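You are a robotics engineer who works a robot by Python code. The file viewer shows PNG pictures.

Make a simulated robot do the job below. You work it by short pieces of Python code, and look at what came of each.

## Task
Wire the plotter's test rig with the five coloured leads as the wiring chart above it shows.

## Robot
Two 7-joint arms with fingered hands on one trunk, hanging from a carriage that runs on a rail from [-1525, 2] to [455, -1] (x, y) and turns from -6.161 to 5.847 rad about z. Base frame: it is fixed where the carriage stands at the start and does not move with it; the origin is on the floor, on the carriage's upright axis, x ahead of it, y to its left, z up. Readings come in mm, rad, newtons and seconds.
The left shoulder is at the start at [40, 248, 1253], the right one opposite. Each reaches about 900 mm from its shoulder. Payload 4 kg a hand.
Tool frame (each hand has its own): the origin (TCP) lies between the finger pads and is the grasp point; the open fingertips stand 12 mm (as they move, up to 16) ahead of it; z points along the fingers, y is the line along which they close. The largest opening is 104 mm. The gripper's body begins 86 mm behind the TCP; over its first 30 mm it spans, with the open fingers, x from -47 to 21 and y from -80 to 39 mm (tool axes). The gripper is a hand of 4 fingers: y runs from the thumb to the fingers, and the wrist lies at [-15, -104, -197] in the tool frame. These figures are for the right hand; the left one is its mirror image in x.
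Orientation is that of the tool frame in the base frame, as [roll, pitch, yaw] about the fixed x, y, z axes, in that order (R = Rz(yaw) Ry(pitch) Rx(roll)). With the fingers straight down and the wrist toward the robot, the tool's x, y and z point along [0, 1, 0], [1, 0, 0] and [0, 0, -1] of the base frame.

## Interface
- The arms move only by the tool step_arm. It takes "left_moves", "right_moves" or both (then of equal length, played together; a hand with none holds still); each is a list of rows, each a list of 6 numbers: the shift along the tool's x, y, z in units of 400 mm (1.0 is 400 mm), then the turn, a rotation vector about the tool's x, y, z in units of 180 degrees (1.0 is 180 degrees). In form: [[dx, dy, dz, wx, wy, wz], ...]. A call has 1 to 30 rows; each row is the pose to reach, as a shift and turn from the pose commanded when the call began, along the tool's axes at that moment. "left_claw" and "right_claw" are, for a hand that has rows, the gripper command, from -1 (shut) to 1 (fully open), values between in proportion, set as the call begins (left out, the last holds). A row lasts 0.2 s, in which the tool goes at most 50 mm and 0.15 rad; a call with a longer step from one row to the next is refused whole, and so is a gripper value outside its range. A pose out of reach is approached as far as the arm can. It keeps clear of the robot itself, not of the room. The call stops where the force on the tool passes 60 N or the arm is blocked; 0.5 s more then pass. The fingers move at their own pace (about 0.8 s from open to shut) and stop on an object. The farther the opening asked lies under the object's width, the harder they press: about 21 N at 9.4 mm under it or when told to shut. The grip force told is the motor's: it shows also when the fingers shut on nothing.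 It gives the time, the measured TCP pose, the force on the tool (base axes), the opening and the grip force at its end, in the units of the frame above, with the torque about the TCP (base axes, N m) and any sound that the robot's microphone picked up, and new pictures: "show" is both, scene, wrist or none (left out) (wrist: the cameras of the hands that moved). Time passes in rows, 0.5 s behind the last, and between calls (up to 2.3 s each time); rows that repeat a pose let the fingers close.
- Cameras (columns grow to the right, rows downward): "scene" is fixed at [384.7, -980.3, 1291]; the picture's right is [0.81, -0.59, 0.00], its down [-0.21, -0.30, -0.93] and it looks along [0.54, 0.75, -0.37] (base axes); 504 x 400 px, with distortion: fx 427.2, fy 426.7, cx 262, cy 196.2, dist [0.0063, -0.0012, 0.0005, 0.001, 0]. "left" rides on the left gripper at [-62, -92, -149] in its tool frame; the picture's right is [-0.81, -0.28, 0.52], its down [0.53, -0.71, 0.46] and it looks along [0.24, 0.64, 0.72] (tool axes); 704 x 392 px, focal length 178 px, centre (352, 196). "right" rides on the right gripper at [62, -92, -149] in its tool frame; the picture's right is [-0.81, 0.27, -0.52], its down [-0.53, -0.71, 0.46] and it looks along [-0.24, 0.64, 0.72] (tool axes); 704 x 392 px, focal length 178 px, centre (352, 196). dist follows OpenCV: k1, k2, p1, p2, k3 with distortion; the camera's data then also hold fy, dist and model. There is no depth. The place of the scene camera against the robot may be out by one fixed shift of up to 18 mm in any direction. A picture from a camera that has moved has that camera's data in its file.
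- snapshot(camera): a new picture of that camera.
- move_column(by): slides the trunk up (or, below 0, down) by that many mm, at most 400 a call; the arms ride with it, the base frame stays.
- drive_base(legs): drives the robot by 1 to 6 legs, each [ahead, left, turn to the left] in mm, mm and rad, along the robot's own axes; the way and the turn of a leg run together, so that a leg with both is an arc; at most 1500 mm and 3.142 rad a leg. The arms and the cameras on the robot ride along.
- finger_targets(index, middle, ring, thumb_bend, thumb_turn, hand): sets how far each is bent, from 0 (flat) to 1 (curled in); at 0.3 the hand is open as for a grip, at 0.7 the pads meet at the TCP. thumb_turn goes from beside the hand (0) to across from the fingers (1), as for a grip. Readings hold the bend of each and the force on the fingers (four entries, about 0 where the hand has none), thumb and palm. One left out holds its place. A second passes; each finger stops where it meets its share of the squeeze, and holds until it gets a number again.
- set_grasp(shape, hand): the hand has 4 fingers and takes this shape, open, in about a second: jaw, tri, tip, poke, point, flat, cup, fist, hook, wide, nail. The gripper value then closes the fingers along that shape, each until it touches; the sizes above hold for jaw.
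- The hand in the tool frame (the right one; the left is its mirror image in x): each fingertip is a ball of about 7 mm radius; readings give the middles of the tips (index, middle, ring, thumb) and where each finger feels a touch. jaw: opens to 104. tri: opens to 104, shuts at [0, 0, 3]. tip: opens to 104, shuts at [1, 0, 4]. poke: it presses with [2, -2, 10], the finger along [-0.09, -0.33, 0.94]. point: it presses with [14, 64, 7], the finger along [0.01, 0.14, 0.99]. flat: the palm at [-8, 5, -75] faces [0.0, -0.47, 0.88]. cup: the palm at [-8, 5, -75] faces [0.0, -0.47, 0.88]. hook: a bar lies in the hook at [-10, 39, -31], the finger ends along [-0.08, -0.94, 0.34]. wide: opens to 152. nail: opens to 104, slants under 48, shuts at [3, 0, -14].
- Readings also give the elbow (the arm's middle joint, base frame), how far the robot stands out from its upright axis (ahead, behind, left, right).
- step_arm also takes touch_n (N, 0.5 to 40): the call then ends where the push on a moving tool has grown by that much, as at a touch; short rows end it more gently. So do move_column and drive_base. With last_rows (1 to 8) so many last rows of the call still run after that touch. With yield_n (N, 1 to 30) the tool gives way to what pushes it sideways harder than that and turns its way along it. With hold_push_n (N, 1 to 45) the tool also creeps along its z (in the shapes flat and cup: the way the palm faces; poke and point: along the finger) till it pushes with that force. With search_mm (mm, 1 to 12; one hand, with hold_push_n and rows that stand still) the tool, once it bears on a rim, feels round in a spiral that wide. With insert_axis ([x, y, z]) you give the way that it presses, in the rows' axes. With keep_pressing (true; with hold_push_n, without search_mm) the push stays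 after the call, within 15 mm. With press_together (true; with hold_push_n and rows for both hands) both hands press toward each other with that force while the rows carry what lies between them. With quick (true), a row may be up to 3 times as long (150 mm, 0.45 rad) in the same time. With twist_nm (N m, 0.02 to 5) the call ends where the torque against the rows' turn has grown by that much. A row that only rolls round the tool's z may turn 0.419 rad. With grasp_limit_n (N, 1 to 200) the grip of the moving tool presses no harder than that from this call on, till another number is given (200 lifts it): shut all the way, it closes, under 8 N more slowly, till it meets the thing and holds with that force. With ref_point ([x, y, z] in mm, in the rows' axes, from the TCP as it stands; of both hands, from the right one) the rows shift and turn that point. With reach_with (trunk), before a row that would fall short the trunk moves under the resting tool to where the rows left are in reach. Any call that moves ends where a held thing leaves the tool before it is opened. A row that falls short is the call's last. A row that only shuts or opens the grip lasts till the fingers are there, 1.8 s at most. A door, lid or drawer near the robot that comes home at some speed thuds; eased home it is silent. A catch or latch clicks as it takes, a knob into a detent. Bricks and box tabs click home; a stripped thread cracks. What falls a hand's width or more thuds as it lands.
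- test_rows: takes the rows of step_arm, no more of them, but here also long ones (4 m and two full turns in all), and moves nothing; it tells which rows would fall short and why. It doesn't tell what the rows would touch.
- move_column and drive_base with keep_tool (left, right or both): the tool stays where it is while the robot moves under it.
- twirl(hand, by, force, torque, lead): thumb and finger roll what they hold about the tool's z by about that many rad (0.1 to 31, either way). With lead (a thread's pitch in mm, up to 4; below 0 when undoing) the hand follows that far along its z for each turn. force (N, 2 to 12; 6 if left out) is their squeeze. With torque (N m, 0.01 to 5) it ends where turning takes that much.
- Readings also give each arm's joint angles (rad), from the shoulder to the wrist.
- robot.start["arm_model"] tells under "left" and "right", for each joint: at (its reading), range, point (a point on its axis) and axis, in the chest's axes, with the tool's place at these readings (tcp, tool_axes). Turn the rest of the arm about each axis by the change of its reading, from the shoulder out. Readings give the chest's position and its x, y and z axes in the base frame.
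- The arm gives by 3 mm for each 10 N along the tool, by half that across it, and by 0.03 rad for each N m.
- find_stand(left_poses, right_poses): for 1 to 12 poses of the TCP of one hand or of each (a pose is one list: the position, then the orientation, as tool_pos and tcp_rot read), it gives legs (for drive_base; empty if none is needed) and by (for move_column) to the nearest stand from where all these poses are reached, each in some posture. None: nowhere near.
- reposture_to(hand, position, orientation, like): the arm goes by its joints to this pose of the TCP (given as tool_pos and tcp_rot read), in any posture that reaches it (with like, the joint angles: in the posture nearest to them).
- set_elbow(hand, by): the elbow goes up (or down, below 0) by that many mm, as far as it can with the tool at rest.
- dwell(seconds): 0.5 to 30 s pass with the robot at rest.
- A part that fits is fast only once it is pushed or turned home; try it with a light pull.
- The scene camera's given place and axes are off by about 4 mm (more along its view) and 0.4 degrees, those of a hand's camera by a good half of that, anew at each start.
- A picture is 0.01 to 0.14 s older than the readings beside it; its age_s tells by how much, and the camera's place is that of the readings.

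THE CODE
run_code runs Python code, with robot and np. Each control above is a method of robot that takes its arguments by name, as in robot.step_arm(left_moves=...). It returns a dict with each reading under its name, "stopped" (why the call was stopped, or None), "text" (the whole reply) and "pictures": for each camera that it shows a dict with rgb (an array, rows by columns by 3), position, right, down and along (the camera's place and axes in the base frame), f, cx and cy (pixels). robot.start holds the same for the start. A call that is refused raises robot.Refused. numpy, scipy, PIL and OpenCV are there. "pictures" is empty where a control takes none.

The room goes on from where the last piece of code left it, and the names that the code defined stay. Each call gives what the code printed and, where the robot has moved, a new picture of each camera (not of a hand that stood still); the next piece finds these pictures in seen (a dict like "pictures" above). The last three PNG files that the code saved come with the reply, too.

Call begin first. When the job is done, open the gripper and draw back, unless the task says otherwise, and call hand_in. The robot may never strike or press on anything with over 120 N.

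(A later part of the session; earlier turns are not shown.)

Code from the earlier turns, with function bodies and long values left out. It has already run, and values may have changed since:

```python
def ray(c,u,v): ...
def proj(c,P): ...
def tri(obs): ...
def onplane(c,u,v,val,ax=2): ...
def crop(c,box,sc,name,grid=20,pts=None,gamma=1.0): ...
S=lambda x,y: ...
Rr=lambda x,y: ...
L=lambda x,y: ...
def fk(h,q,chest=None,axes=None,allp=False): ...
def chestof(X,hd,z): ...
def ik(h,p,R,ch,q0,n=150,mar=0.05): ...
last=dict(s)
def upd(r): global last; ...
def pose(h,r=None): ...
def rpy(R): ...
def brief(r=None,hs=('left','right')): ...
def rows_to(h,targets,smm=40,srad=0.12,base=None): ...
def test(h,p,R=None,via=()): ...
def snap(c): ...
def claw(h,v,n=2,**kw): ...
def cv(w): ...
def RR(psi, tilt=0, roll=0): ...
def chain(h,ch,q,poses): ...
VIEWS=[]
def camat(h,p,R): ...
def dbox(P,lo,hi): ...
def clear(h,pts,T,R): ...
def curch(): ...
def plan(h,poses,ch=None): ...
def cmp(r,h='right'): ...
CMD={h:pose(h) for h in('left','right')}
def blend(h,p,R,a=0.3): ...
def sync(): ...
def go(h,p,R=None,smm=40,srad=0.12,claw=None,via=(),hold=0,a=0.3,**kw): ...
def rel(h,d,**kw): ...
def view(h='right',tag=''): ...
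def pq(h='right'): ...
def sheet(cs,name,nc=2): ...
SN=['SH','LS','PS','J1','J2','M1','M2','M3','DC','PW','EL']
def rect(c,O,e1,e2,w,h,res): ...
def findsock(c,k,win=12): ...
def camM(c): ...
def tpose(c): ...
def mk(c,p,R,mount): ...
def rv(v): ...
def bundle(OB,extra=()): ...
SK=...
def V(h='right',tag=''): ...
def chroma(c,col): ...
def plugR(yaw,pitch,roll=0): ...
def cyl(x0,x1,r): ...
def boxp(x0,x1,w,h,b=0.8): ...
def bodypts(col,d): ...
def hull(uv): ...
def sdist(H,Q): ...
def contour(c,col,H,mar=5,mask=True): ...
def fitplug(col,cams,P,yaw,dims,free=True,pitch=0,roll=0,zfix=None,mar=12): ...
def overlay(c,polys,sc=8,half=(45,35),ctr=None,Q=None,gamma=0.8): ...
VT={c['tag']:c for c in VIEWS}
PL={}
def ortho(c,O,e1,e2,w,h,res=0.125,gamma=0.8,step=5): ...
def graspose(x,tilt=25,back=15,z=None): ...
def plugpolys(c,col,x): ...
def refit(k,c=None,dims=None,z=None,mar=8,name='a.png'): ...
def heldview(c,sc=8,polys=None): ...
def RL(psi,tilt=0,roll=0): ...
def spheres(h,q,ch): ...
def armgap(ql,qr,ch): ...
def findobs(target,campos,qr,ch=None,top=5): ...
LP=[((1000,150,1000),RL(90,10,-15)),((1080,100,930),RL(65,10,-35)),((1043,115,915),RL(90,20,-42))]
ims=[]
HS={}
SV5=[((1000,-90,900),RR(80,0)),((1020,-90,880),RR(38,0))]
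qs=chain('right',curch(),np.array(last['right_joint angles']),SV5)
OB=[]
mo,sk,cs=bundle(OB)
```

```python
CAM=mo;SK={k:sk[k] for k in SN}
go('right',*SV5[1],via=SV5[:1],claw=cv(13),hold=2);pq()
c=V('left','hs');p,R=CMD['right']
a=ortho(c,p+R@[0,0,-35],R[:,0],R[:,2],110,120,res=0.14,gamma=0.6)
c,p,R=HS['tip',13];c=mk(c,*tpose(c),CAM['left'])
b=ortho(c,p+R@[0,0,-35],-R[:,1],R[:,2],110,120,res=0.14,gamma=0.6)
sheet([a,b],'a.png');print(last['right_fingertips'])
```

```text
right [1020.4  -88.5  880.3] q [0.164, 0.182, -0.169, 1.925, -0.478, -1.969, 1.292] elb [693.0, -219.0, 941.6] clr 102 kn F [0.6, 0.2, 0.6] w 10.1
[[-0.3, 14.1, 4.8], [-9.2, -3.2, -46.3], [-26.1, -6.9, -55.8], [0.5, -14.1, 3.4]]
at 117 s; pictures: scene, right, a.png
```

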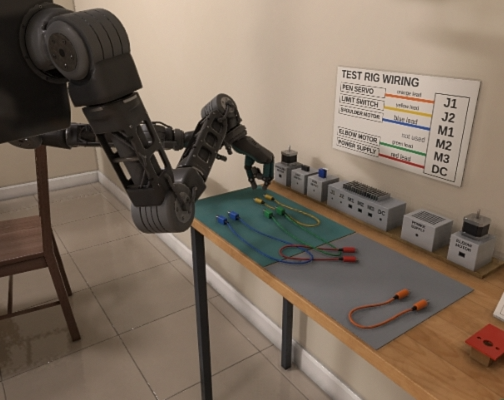

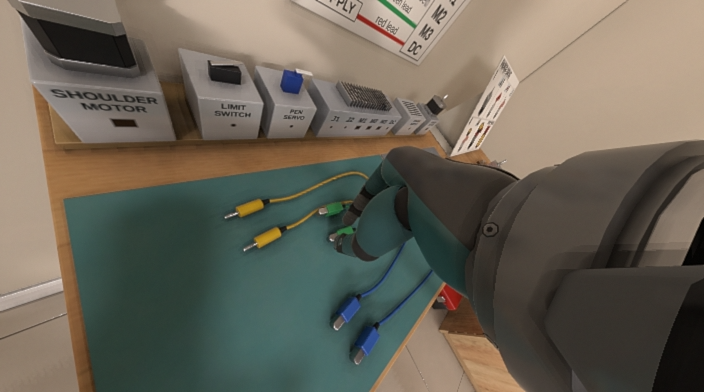

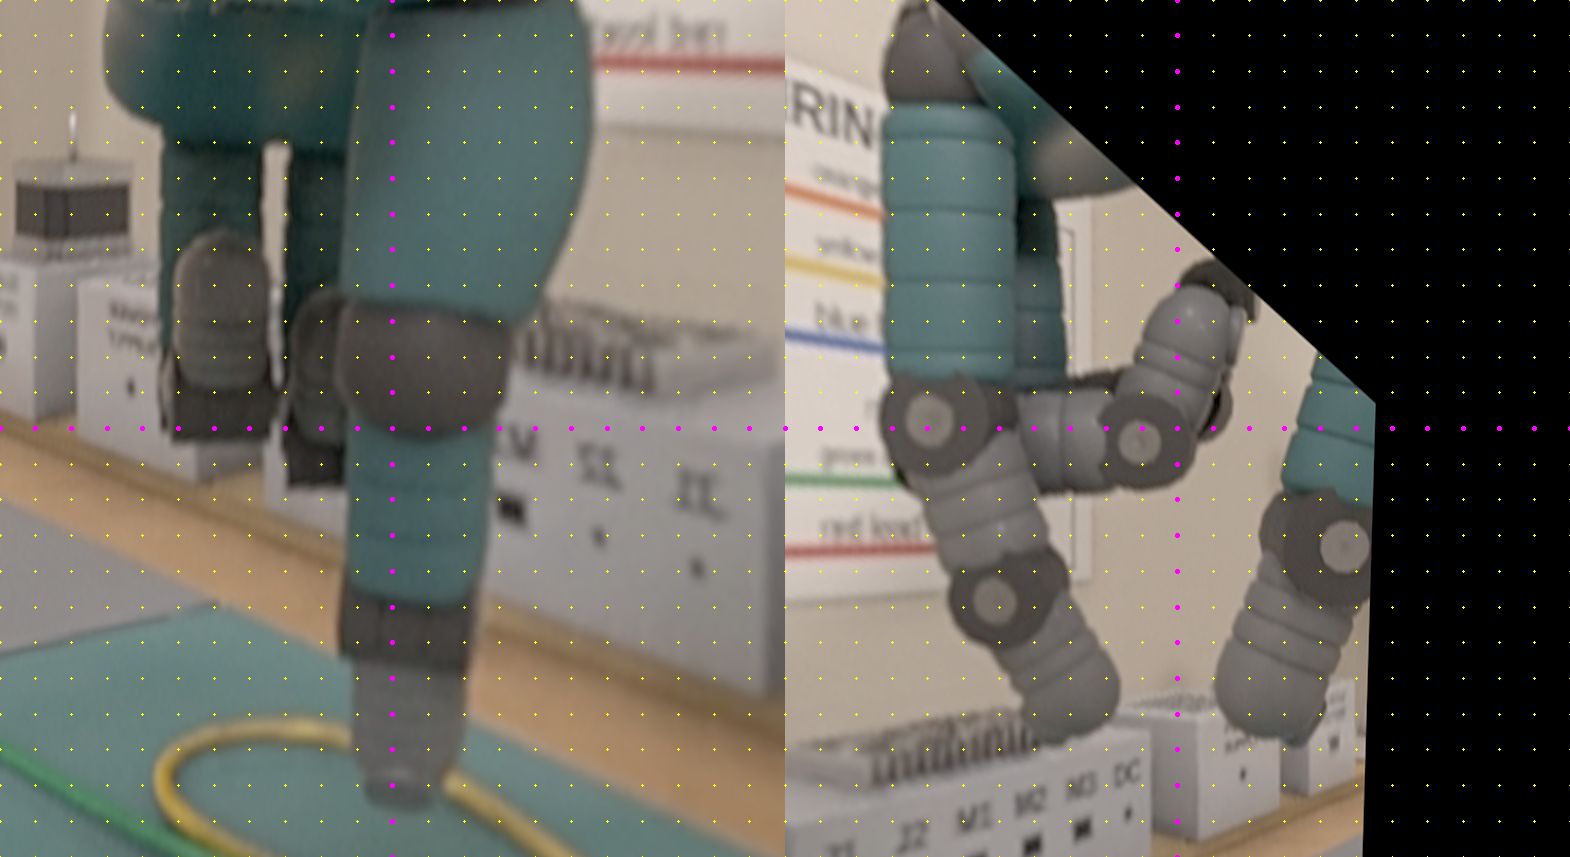

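```python
go('right',(1030,-440,875),RR(0,12),via=[((1020,-200,900),RR(30,10))]);pq()
refit('r1',z=809.5)
p,R=graspose(PL['r1'],tilt=5,back=16)
test('right',p,R,via=[(p+[0,0,40],R)])
plan('right',[(p+[0,0,40],R),(p,R),((1180,-361,840),RR(0,5)),((1180,-466,840),RR(0,5))])
```

```text
right [1029.5 -441.6  874.4] q [-0.11, 0.337, 0.613, 1.899, -0.279, -1.724, 1.442] elb [643.5, -322.7, 951.5] clr 94 kn F [-0.2, -0.4, 0.4] w 10.1
r1 [1066.2 -398.   809.5  -37.6   -0.3   -0.    25.7   12.    12. ] 0.28 moved [ 4.2 -1.8 -0.8  0.9]
every row is in reach
right fingertips at the last pose, as now bent (base frame): [[1046.0, -398.0, 811.0], [1045.0, -376.0, 862.0], [1034.0, -363.0, 868.0], [1063.0, -376.0, 813.0]]
   [1053.086 -388.344  855.3  ] [ 0.61 -0.05  0.94  1.48 -1.19 -1.77  1.59] 0.001 elb [ 781. -127.  996.] wr [1091. -286. 1050.] 78 kn
   [1053.086 -388.344  815.3  ] [ 0.68 -0.1   1.1   1.4  -1.29 -1.61  1.64] 0.0 elb [ 787. -108. 1007.] wr [1091. -286. 1011.] 38 kn
   [1180 -361  840] [ 0.77 -0.    0.98  1.18 -1.18 -1.32  1.22] 0.0 elb [ 820. -126. 1030.] wr [1148. -257. 1035.] 6 kn
   [1180 -466  840] [ 0.77  0.2   1.05  1.07 -1.09 -1.24  1.12] 0.001 elb [ 840. -189. 1037.] wr [1148. -362. 1035.] 6 kn
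at 119 s; pictures: scene, right, a.png
```

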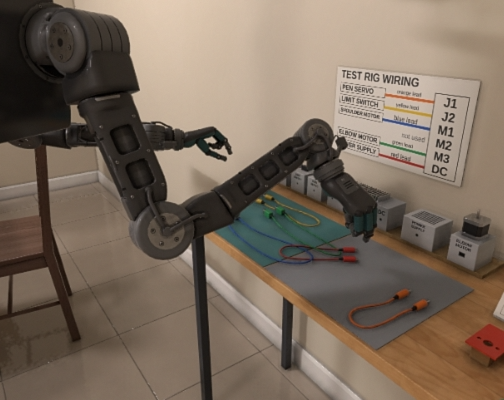

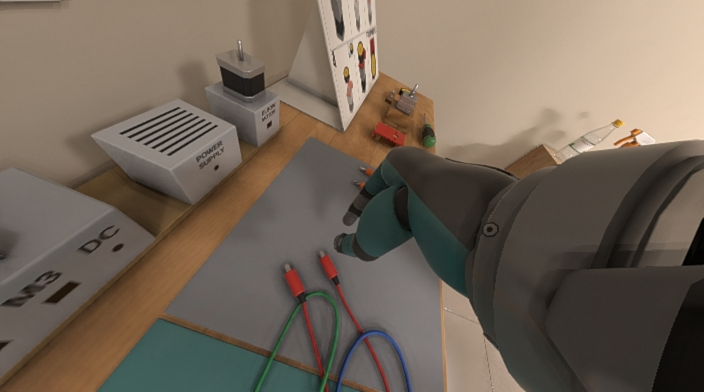

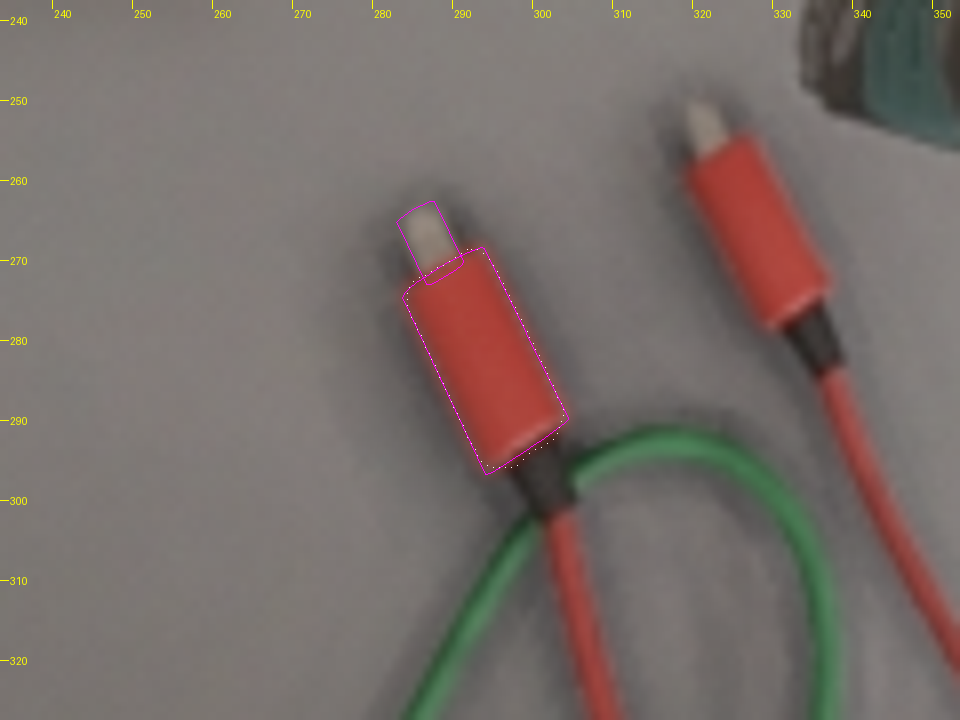

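```python
def st(h='right'):
    r=last;print('  pos',r[h+'_tool_pos'],'F',r[h+'_force'],'T',r[h+'_wrist_torque'],'w',r[h+'_grip_width'],'gf',r[h+'_grip_force'],'ff',r[h+'_finger forces'],'tips',r[h+'_fingertips'][0],r[h+'_fingertips'][3],'touch',r.get(h+'_touch'))
    for l in r['text'].split('\n'):
        if 'sound' in l.lower() or 'heard' in l.lower() or 'microph' in l.lower(): print('  !!',l)
p,R=graspose(PL['r1'],tilt=5,back=16)
go('right',p+[0,0,8],R,via=[(p+[0,0,45],R)],claw=cv(24),smm=20,hold=1);pq()
r=go('right',p+[0,0,-5],R,smm=1.5,touch_n=2);st()
c0=V()
r=upd(robot.step_arm(right_moves=[[0]*6]*6,right_claw=-1,grasp_limit_n=5,hold_push_n=3));st();print(r['text'].split('\n')[-1])
c1=V()
sheet([heldview(c0,polys=plugpolys(c0,'r',PL['r1'])),heldview(c1)],'a.png')
```

```text
right [1053.5 -388.4  823. ] q [0.384, 0.152, 0.654, 1.405, -0.787, -1.932, 1.813] elb [750.6, -206.5, 970.0] clr 46 kn F [-0.3, -0.5, -0.6] w 19.7
STOP stopped in row 9 (right hand): the force on the tool changed by as much as was asked; the commanded pose now lies on the row's line, as far along as the tool got
  pos [1053.8, -389.0, 814.9] F [0.0, 0.1, -0.2] T [-0.01, -0.03, 0.0] w 22.9 gf 0.1 ff [0.2, 0.1, 0.0, 0.0, 0.1, 0.1] tips [0.5, 19.4, 3.9] [-0.7, -20.6, 3.6] touch [[-3.4, 3.4, 8.9], None, None, [-3.8, -5.0, 8.8]]
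  pos [1053.3, -389.0, 814.9] F [-0.7, 0.7, 2.9] T [-0.01, -0.02, -0.02] w 6.1 gf 4.8 ff [7.1, 0.0, 0.1, 0.0, 6.1, 0.1] tips [2.1, 11.6, 4.5] [-0.6, -11.9, 2.4] touch [[1.8, 7.7, 6.5], None, None, [0.1, -5.8, 5.0]]
chest axes: [[0.9013, 0.4331, 0.0], [-0.4331, 0.9013, -0.0001], [-0.0001, 0.0001, 1.0]]
at 126 s; pictures: scene, right, a.png
```

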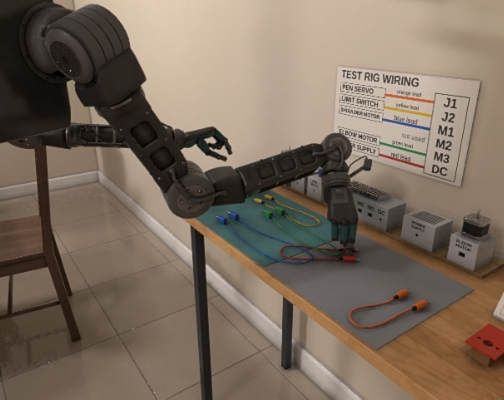

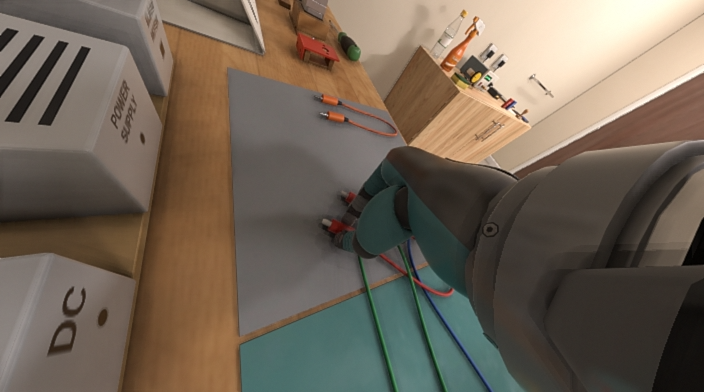

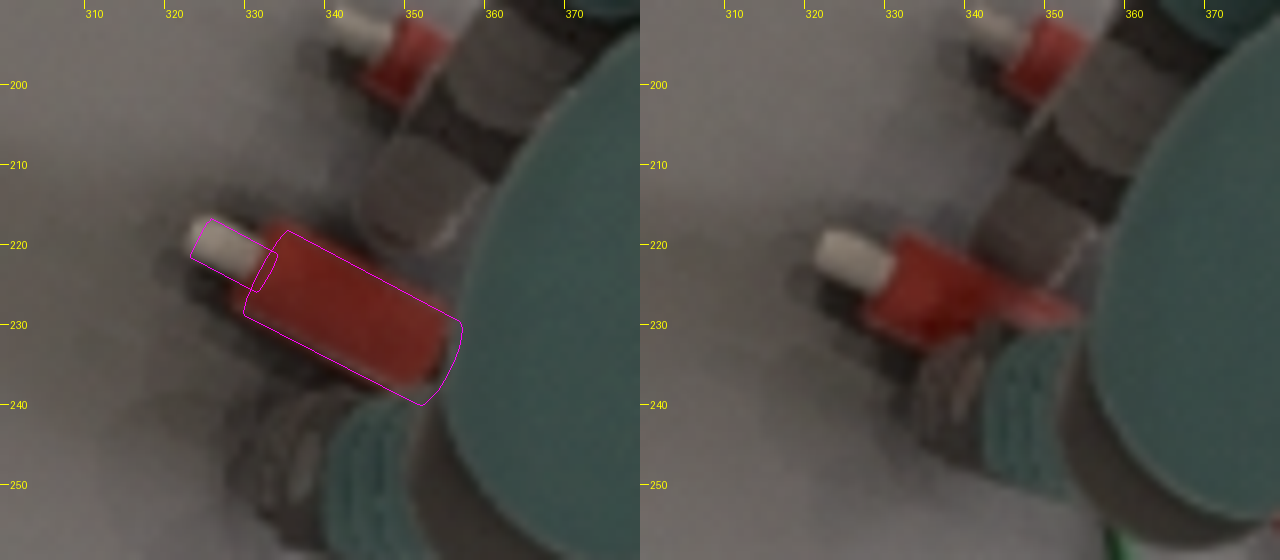

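```python
sync()
rel('right',(0,0,12),smm=4,hold=1);st();ims=[heldview(V(),sc=7)]
for g in (8,12):
    r=upd(robot.step_arm(right_moves=[[0]*6]*4,right_claw=-1,grasp_limit_n=g));st();ims.append(heldview(V(),sc=7))
sheet(ims,'a.png',3)
```

```text
pos [1052.6, -387.9, 824.8] F [0.4, 1.3, 0.0] T [0.01, 0.0, -0.03] w 4.4 gf 4.8 ff [5.2, 0.0, 0.0, 0.0, 5.4, 0.0] tips [2.1, 11.6, 4.5] [1.4, -11.2, 3.2] touch [[1.2, 6.1, 6.1], None, None, [1.7, -6.3, 5.1]]
  pos [1052.7, -387.8, 824.8] F [0.1, -0.7, 0.1] T [-0.01, -0.04, 0.01] w 3.1 gf 8.3 ff [7.6, 0.1, 0.0, 0.1, 7.5, 0.0] tips [0.3, 11.1, 4.3] [1.4, -11.2, 3.2] touch [[1.0, 5.0, 6.2], None, None, [0.9, -5.5, 6.0]]
  pos [1052.7, -387.8, 824.8] F [0.3, -0.1, 0.7] T [0.0, 0.01, 0.01] w 3.6 gf 11.6 ff [11.3, 0.0, 0.1, 0.1, 11.2, 0.0] tips [1.2, 9.8, 4.0] [1.4, -10.4, 3.3] touch [[0.7, 6.2, 5.5], None, None, [1.4, -6.2, 5.0]]
at 129 s; pictures: scene, right, a.png
```

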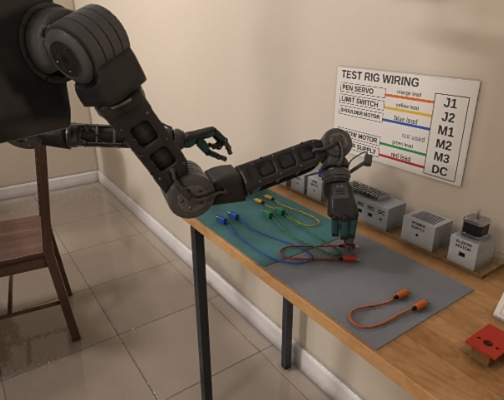

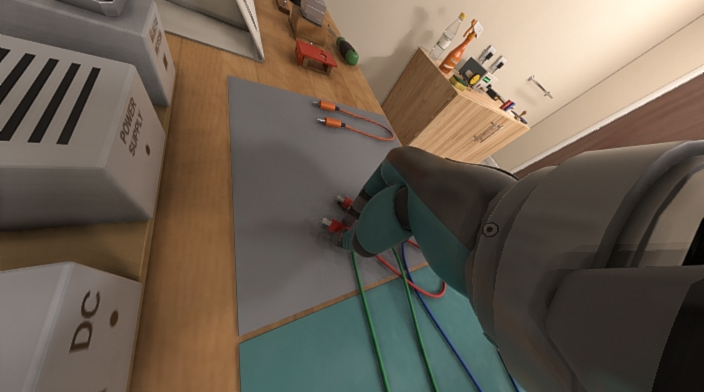

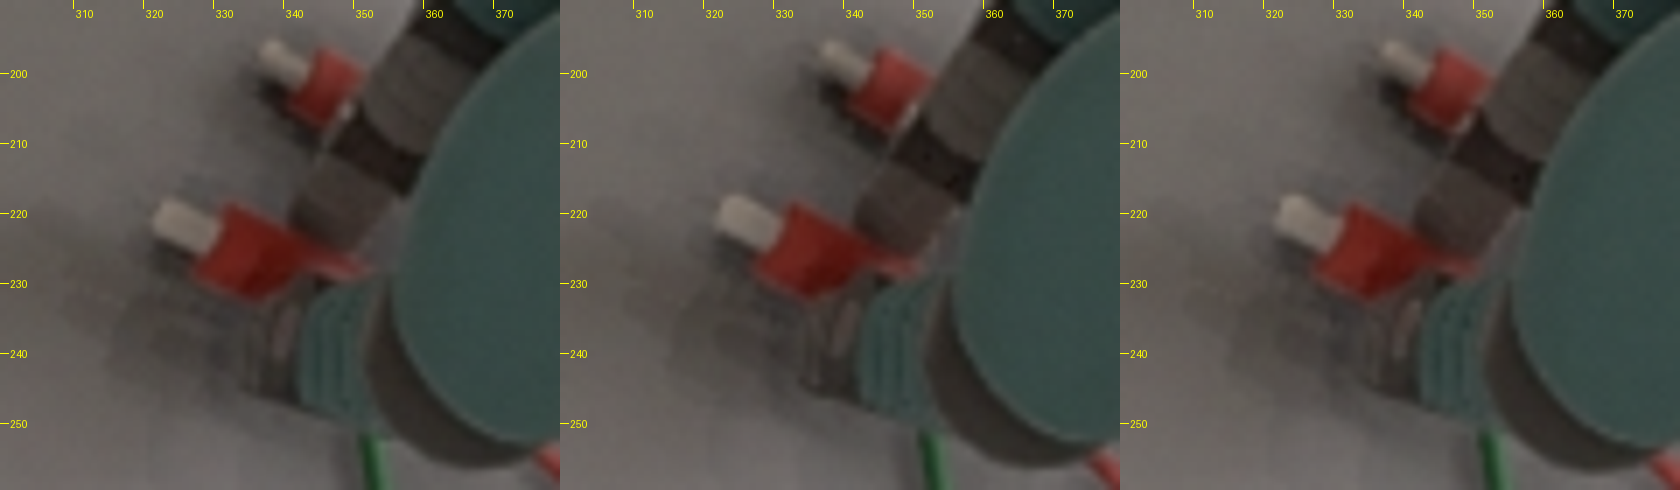

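```python
r=upd(robot.step_arm(right_moves=[[0]*6]*2,right_claw=-1,grasp_limit_n=9));st()
def sc(box=(190,150,440,340),s_=3.5): return crop(snap('scene'),box,s_,None,grid=0,gamma=0.8)
SV6=[((1030,-370,880),RR(-20,8)),((1010,-350,950),RR(10,10))]
plan('right',SV6);ims=[]
for p,R in SV6:
    go('right',p,R,smm=15,srad=0.08);st();ims.append(sc())
sheet(ims,'a.png')
```

```text
pos [1052.7, -387.8, 824.8] F [0.1, 1.0, 0.9] T [0.0, 0.01, 0.02] w 2.7 gf 9.2 ff [9.6, 0.1, 0.0, 0.0, 9.7, 0.1] tips [2.3, 9.7, 4.8] [0.7, -11.0, 3.3] touch [[1.8, 6.0, 6.4], None, None, [1.2, -6.6, 5.2]]
   [1030 -370  880] [ 0.49 -0.21  0.88  1.79 -1.14 -1.63  1.3 ] 0.001 elb [727. -96. 978.] wr [1026. -257. 1073.] 102 kn
   [1010 -350  950] [ 0.27 -0.17  0.72  2.17 -0.79 -1.68  0.81] 0.0 elb [ 677. -129.  949.] wr [ 944. -256. 1142.] 148 elb
  pos [1030.7, -370.1, 877.6] F [-0.2, -0.1, 0.2] T [-0.03, -0.01, 0.0] w 2.7 gf 9.0 ff [8.4, 0.0, 0.0, 0.1, 8.2, 0.0] tips [0.6, 10.2, 6.0] [0.7, -11.0, 3.3] touch [[1.1, 6.9, 5.9], None, None, [1.2, -5.9, 4.9]]
  pos [1009.8, -349.2, 948.7] F [0.0, -0.5, -0.8] T [0.04, 0.0, 0.03] w 2.7 gf 8.9 ff [8.4, 0.1, 0.0, 0.0, 8.3, 0.0] tips [0.6, 10.2, 6.0] [0.7, -11.0, 3.3] touch [[0.9, 4.9, 5.5], None, None, [1.0, -5.6, 5.4]]
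at 135 s; pictures: scene, right, a.png
```

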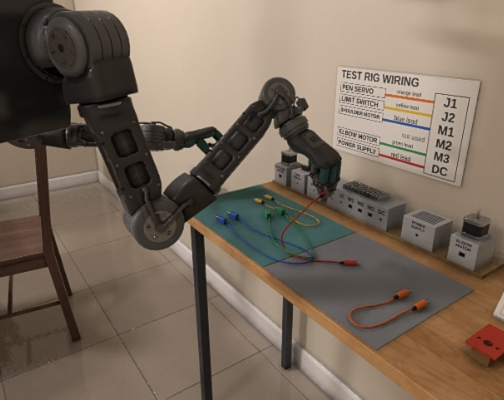

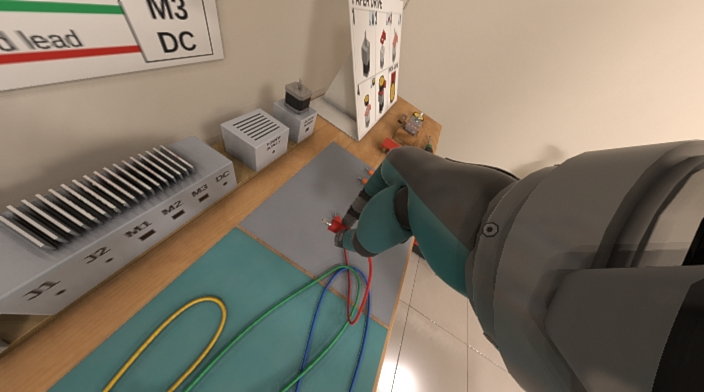

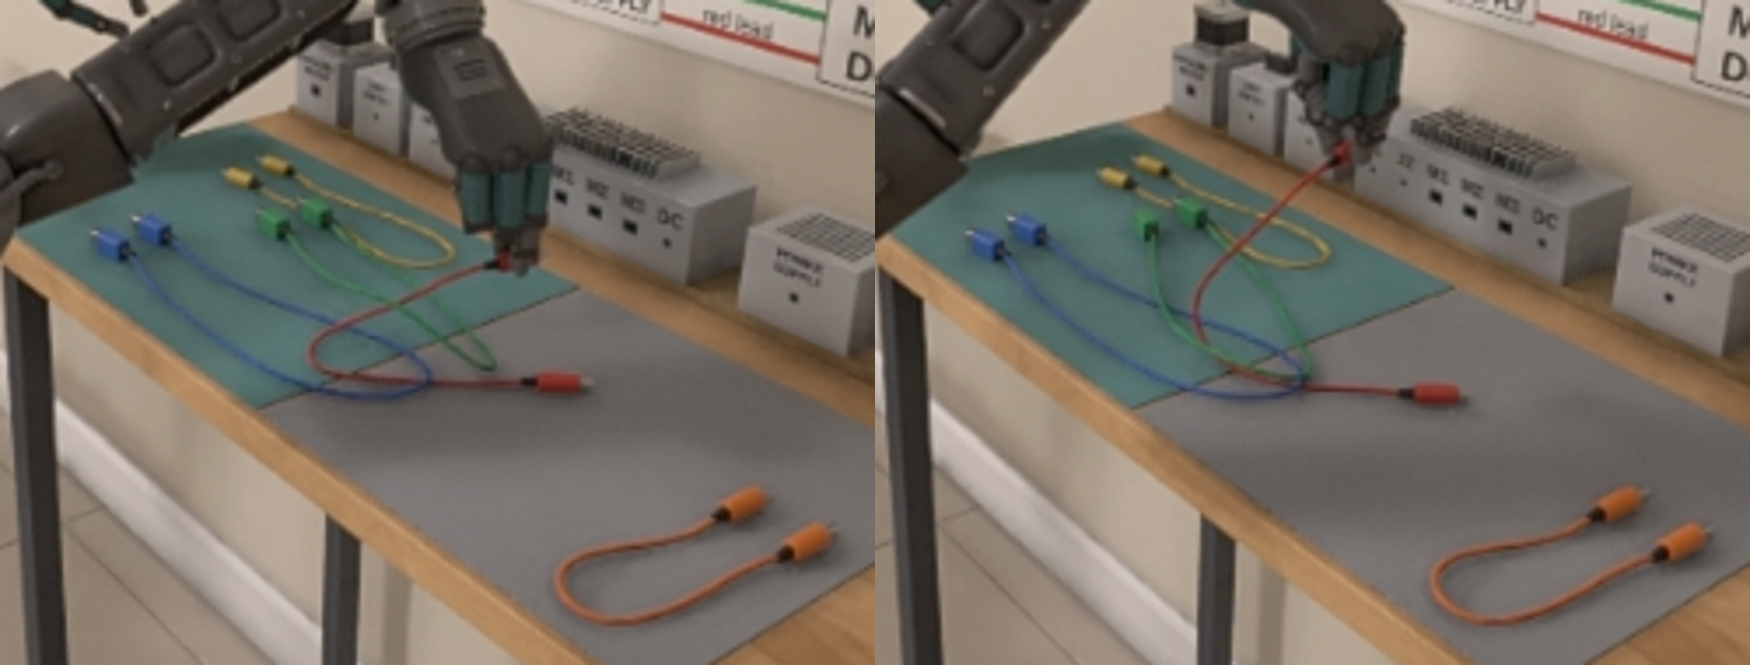

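```python
SV6=[((1000,-300,1000),RR(50,15)),((985,-270,1050),RR(75,25)),((980,-270,1110),RR(80,30))]
plan('right',SV6);ims=[]
for p,R in SV6[:2]:
    go('right',p,R,smm=12,srad=0.08);st();ims.append(sc((190,110,440,320)))
sheet(ims,'a.png')
```

```text
[1000 -300 1000] [ 0.01  0.07  0.69  2.41 -0.04 -1.78  0.53] 0.0 elb [ 638. -234.  932.] wr [ 878. -283. 1187.] 169 elb
   [ 985 -270 1050] [-0.21  0.39  0.86  2.42  0.75 -1.7   0.6 ] 0.001 elb [ 619. -355.  964.] wr [ 859. -337. 1222.] 203 elb
   [ 980 -270 1110] [-0.34  0.63  1.02  2.39  1.1  -1.62  0.75] 0.001 elb [ 625. -429. 1017.] wr [ 858. -362. 1273.] 231 elb
  pos [1000.6, -300.2, 1000.0] F [0.5, 0.4, -0.5] T [0.02, 0.03, -0.01] w 2.8 gf 8.3 ff [8.7, 0.0, 0.1, 0.1, 8.2, 0.1] tips [0.6, 10.2, 6.0] [0.0, -9.9, 2.9] touch [[0.5, 6.2, 6.1], None, None, [-0.3, -4.5, 5.5]]
  pos [984.5, -270.0, 1050.6] F [-0.3, -0.3, 0.3] T [-0.03, 0.04, 0.02] w 3.7 gf 8.4 ff [9.1, 0.0, 0.1, 0.0, 9.2, 0.0] tips [2.4, 10.1, 4.4] [0.4, -11.3, 3.7] touch [[0.7, 5.9, 4.6], None, None, [-0.4, -6.8, 4.8]]
at 140 s; pictures: scene, right, a.png
```

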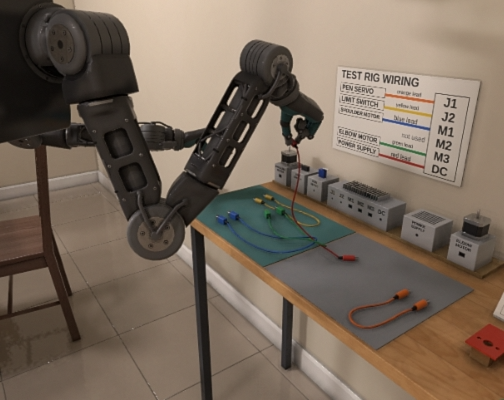

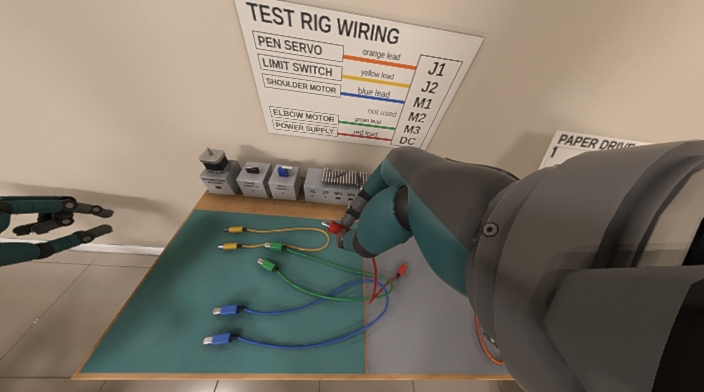

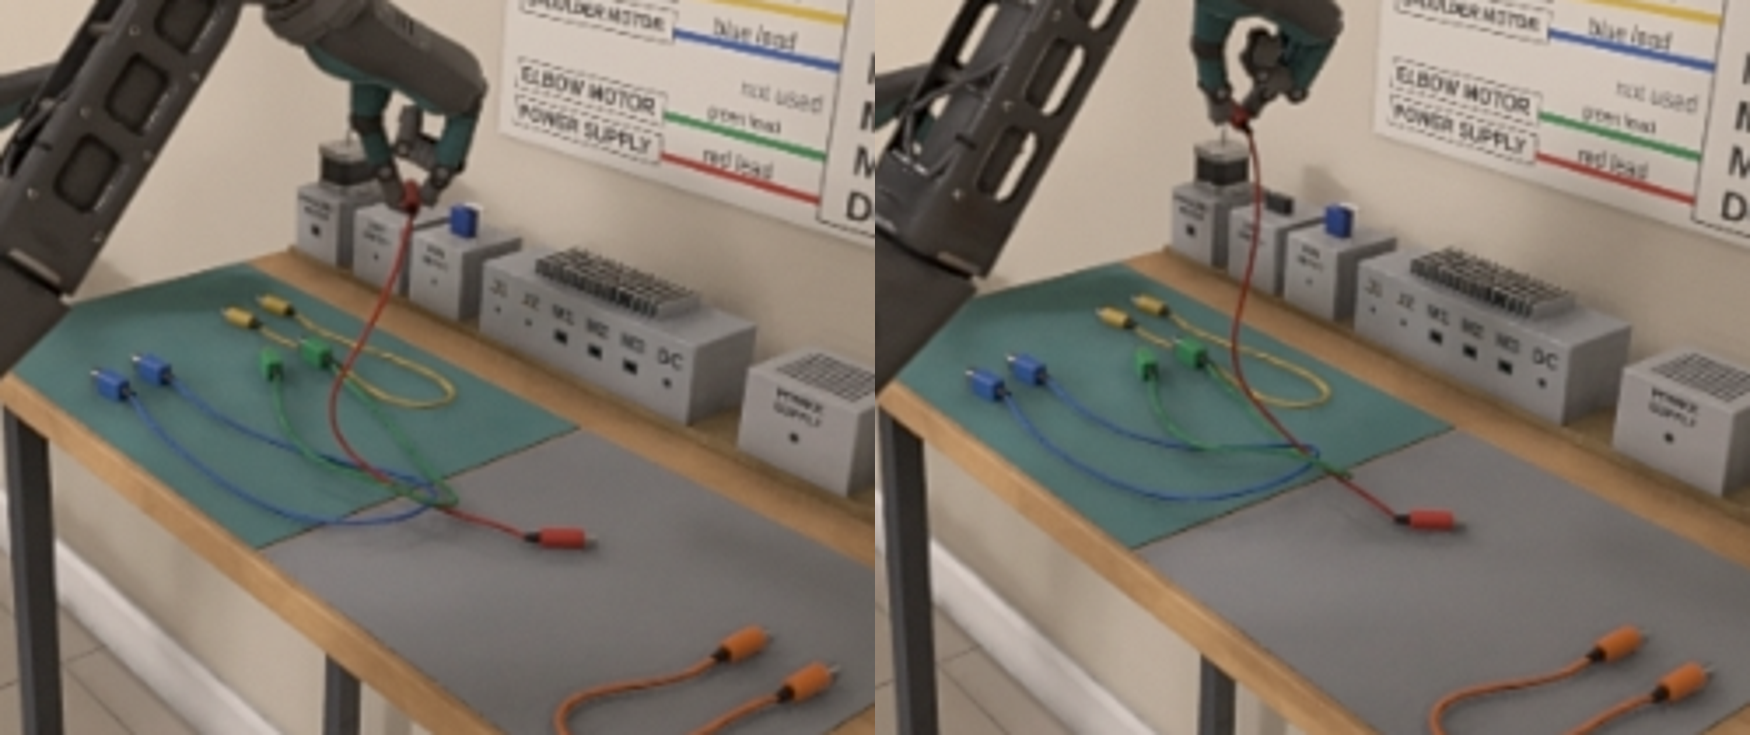

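```python
SV6=[((985,-270,1110),RR(78,30)),((985,-280,1175),RR(78,35))]
ims=[]
for p,R in SV6:
    go('right',p,R,smm=10,srad=0.08,hold=2);st();ims.append(sc((190,90,440,320)))
sheet(ims,'a.png');pq()
```

```text
pos [986.8, -268.7, 1109.4] F [-0.1, -0.2, -0.2] T [0.01, -0.01, -0.04] w 4.6 gf 9.2 ff [8.8, 0.0, 0.1, 0.0, 8.7, 0.1] tips [0.8, 8.7, 4.1] [0.4, -11.3, 3.7] touch [[0.7, 6.0, 5.6], None, None, [1.3, -6.3, 5.5]]
  pos [984.6, -279.4, 1174.4] F [-0.5, -0.1, 0.2] T [0.03, 0.02, 0.01] w 4.6 gf 9.0 ff [8.7, 0.0, 0.0, 0.0, 8.7, 0.0] tips [0.8, 8.7, 4.1] [0.6, -11.1, 3.7] touch [[1.2, 4.2, 4.7], None, None, [0.4, -6.0, 5.3]]
right [ 984.6 -279.4 1174.4] q [-0.169, 0.719, 1.072, 2.337, 1.194, -1.763, 0.85] elb [673.7, -427.9, 1029.7] clr 208 elb F [-0.5, -0.1, 0.2] w 4.6
at 146 s; pictures: scene, right, a.png
```

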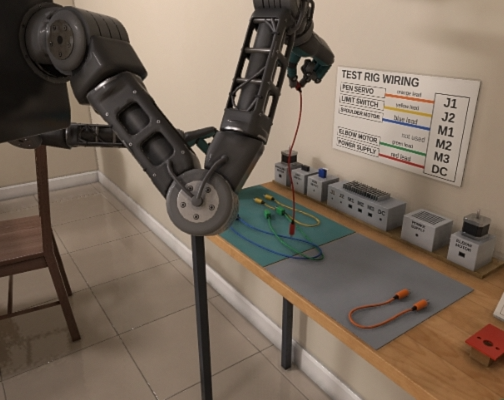

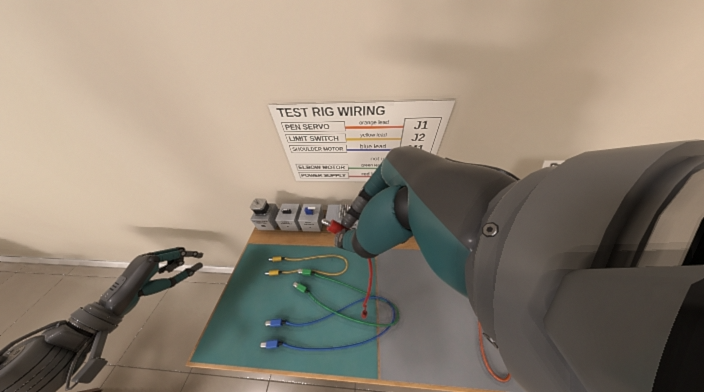

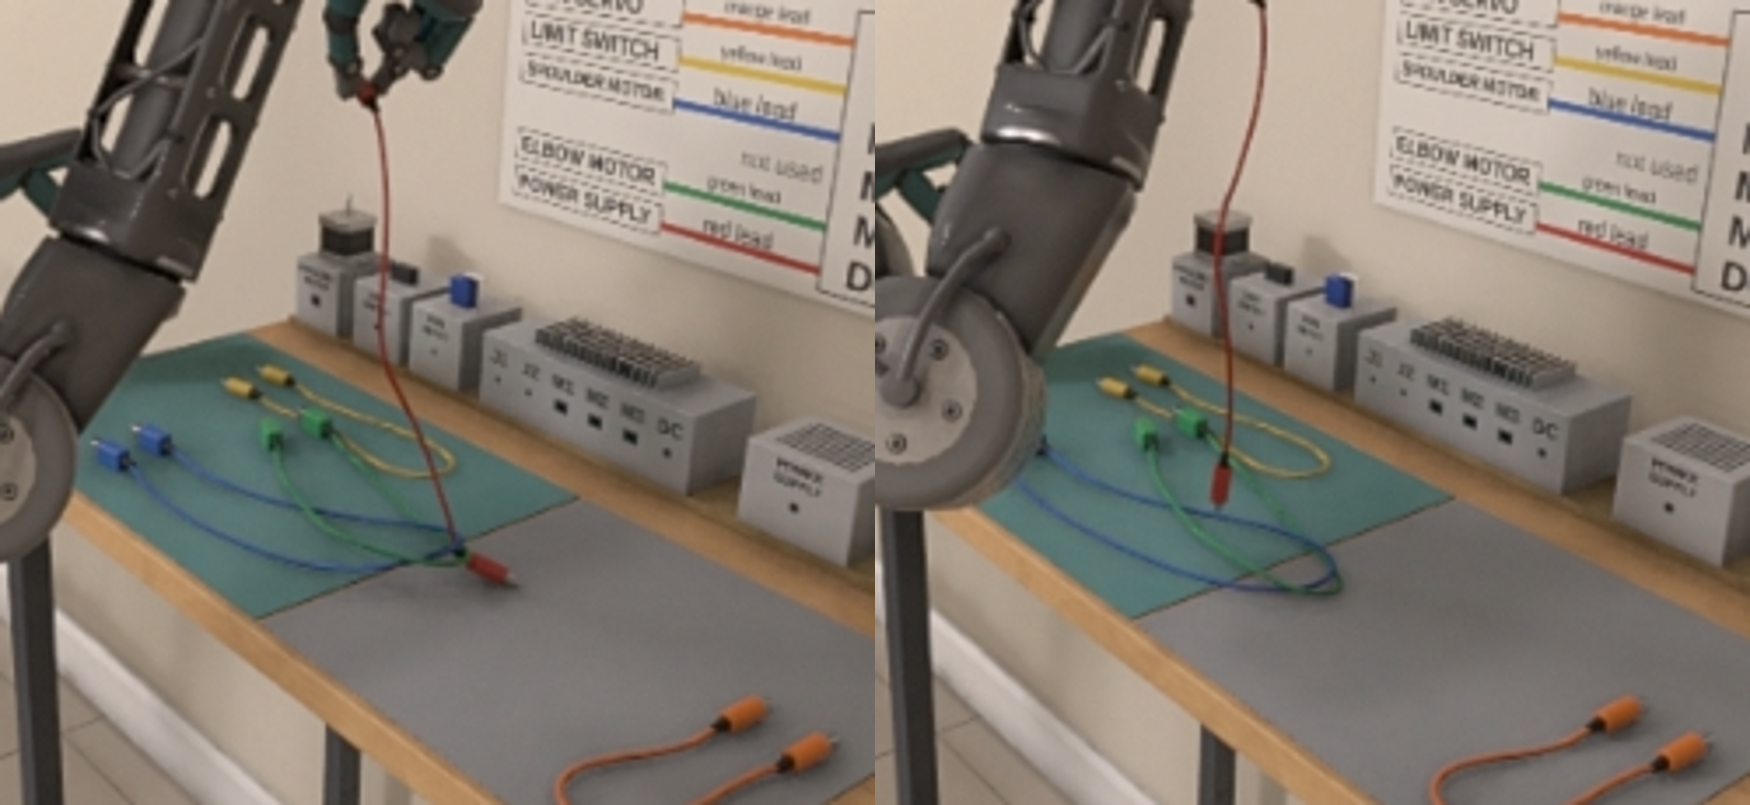

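```python
SV7=[((1060,-400,1185),RR(40,35)),((1125,-490,1175),RR(5,35)),((1115,-490,1140),RR(5,35)),((1050,-490,1085),RR(5,30)),((1025,-470,1000),RR(0,22)),((1060,-415,910),RR(0,12)),((1120,-365,865),RR(0,5))]
plan('right',SV7)
go('right',*SV7[1],via=SV7[:1],smm=15,srad=0.08,hold=3);st();pq()
upd(robot.dwell(seconds=2))
sc((250,120,500,340)).save('a.png')
```

```text
[1060 -400 1185] [-0.47  0.93  1.17  2.18  0.85 -1.61  1.32] 0.0 elb [ 654. -486. 1096.] wr [ 897. -401. 1338.] 235 kn
   [1125 -490 1175] [-0.4   1.15  0.92  1.89  0.5  -1.73  1.81] 0.0 elb [ 704. -495. 1147.] wr [ 991. -397. 1328.] 190 kn
   [1115 -490 1140] [-0.39  1.05  0.89  1.94  0.43 -1.7   1.8 ] 0.0 elb [ 689. -488. 1118.] wr [ 981. -397. 1293.] 200 kn
   [1050 -490 1085] [-0.48  0.83  0.96  2.12  0.35 -1.75  1.71] 0.001 elb [ 636. -472. 1069.] wr [ 930. -396. 1248.] 253 kn
   [1025 -470 1000] [-0.47  0.75  0.77  2.12  0.21 -1.82  1.79] 0.001 elb [ 623. -456. 1046.] wr [ 937. -365. 1177.] 215 kn
   [1060 -415  910] [-0.2   0.76  0.37  1.87  0.12 -1.86  1.84] 0.0 elb [ 679. -425. 1027.] wr [1004. -311. 1100.] 130 kn
   [1120 -365  865] [ 0.19  0.7   0.07  1.52  0.02 -1.87  1.79] 0.0 elb [ 754. -365. 1018.] wr [1088. -261. 1060.] 70 kn
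  pos [1124.6, -488.9, 1176.1] F [0.0, 0.2, -0.3] T [-0.03, -0.02, 0.02] w 4.5 gf 4.6 ff [4.5, 0.0, 0.0, 0.0, 4.4, 0.0] tips [1.3, 9.8, 4.3] [0.6, -11.1, 3.7] touch [[1.0, 5.2, 6.3], None, None, [0.6, -5.9, 6.0]]
right [1124.6 -488.9 1176.1] q [-0.133, 1.056, 0.789, 1.892, 0.356, -1.792, 1.681] elb [724.0, -472.1, 1112.0] clr 190 kn F [0.0, 0.2, -0.3] w 4.5
at 155 s; pictures: scene, right, a.png
```

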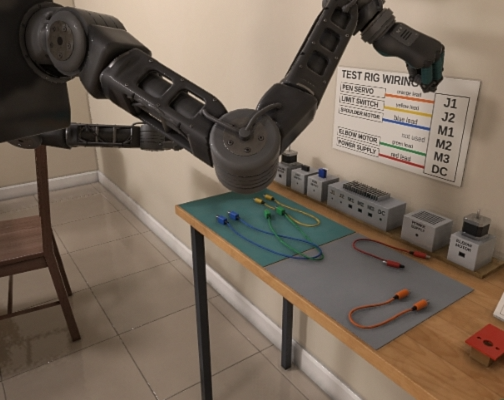

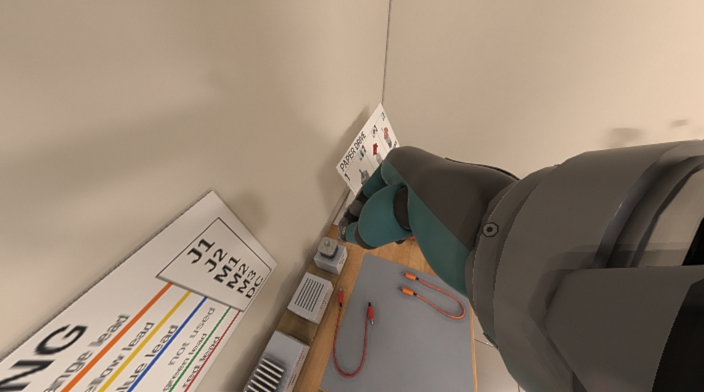

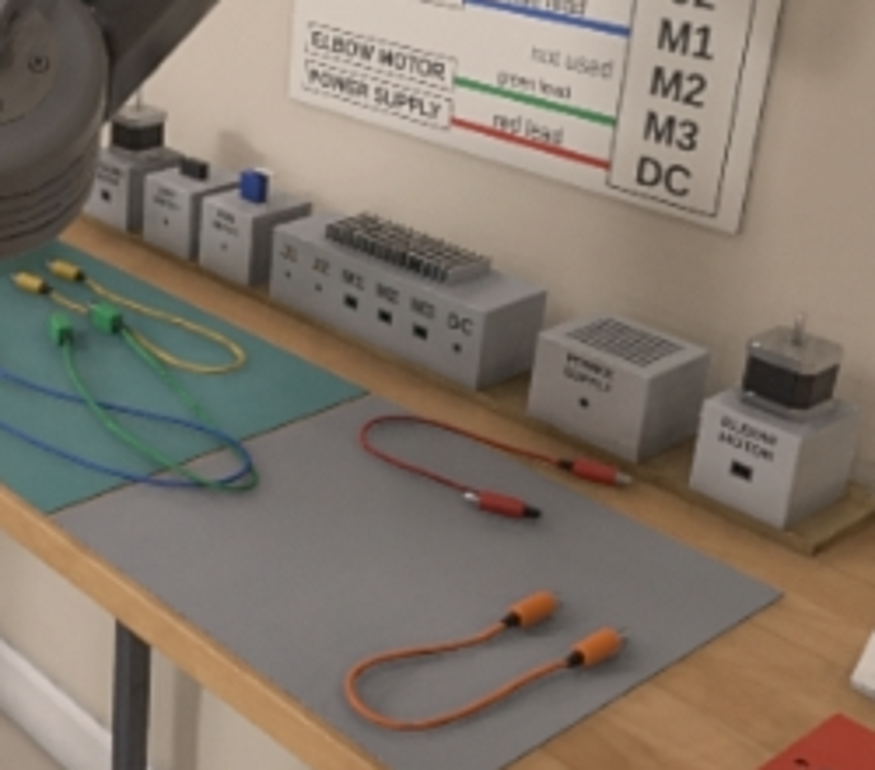

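```python
print(last['text'])
go('right',(1060,-540,885),RR(10,20),via=[((1060,-520,1000),RR(10,25))],claw=cv(20),hold=1);pq()
c=V(tag='x0');VT['x0']=c
crop(c,(150,180,400,392),6,'a.png',gamma=0.8)
```

```text
time_s: 154.8
left_tool_pos: [1041.2, 114.1, 915.6]
left_tcp_rot: [2.38, 0.259, 1.335]
left_force: [-0.9, -0.1, -0.5]
left_mean force: [0.01, -0.01, -0.18]
left_wrist_torque: [0.01, -0.01, -0.02]
left_grip_width: 8.6
left_grip_force: 0.0
left_shape: tip
left_bend: [0.66, 0.93, 0.95, 0.67, 1.0]
left_finger forces: [0.0, 0.1, 0.0, 0.0, 0.1, 0.0]
left_fingertips: [[-0.6, 12.2, 3.5], [9.2, -3.7, -47.5], [24.2, -7.3, -55.6], [0.4, -13.0, 3.1]]
left_joint angles: [0.7, 0.264, -1.223, 1.477, -0.48, -0.368, 1.518]
left_elbow: [548.1, 386.2, 1014.8]
right_tool_pos: [1124.6, -488.8, 1176.1]
right_tcp_rot: [-3.14, -0.61, 0.086]
right_force: [-0.3, 0.0, 0.3]
right_mean force: [-0.12, 0.05, -0.14]
right_wrist_torque: [-0.01, 0.01, 0.04]
right_grip_width: 0.0
right_grip_force: 8.8
right_shape: tip
right_bend: [0.69, 0.98, 1.0, 0.7, 1.0]
right_finger forces: [0.0, 0.0, 0.1, 0.0, 0.1, 0.0]
right_fingertips: [[3.1, 4.6, 3.6], [-9.4, -3.6, -53.9], [-25.6, -6.7, -61.5], [0.4, -4.6, 2.5]]
right_joint angles: [-0.133, 1.056, 0.789, 1.892, 0.356, -1.792, 1.679]
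right_elbow: [724.0, -472.1, 1112.0]
trunk travel left (down, up): [-376.0, 387.0]
robot x, y, heading: [451.4, 0.6, 0.447]
stands out: [617.0, 94.0, 380.0, 761.0]
chest position: [450.4, -1.5, 1255.0]
chest axes: [[0.9013, 0.4331, 0.0], [-0.4331, 0.9013, 0.0], [0.0, 0.0, 1.0]]
heard: thud
right [1058.4 -540.8  881.8] q [-0.435, 0.642, 0.73, 1.751, 0.171, -1.335, 1.539] elb [610.6, -433.5, 1016.8] clr 98 kn F [-0.5, 0.5, 0.3] w 21.1
at 157 s; pictures: scene, right, a.png
```

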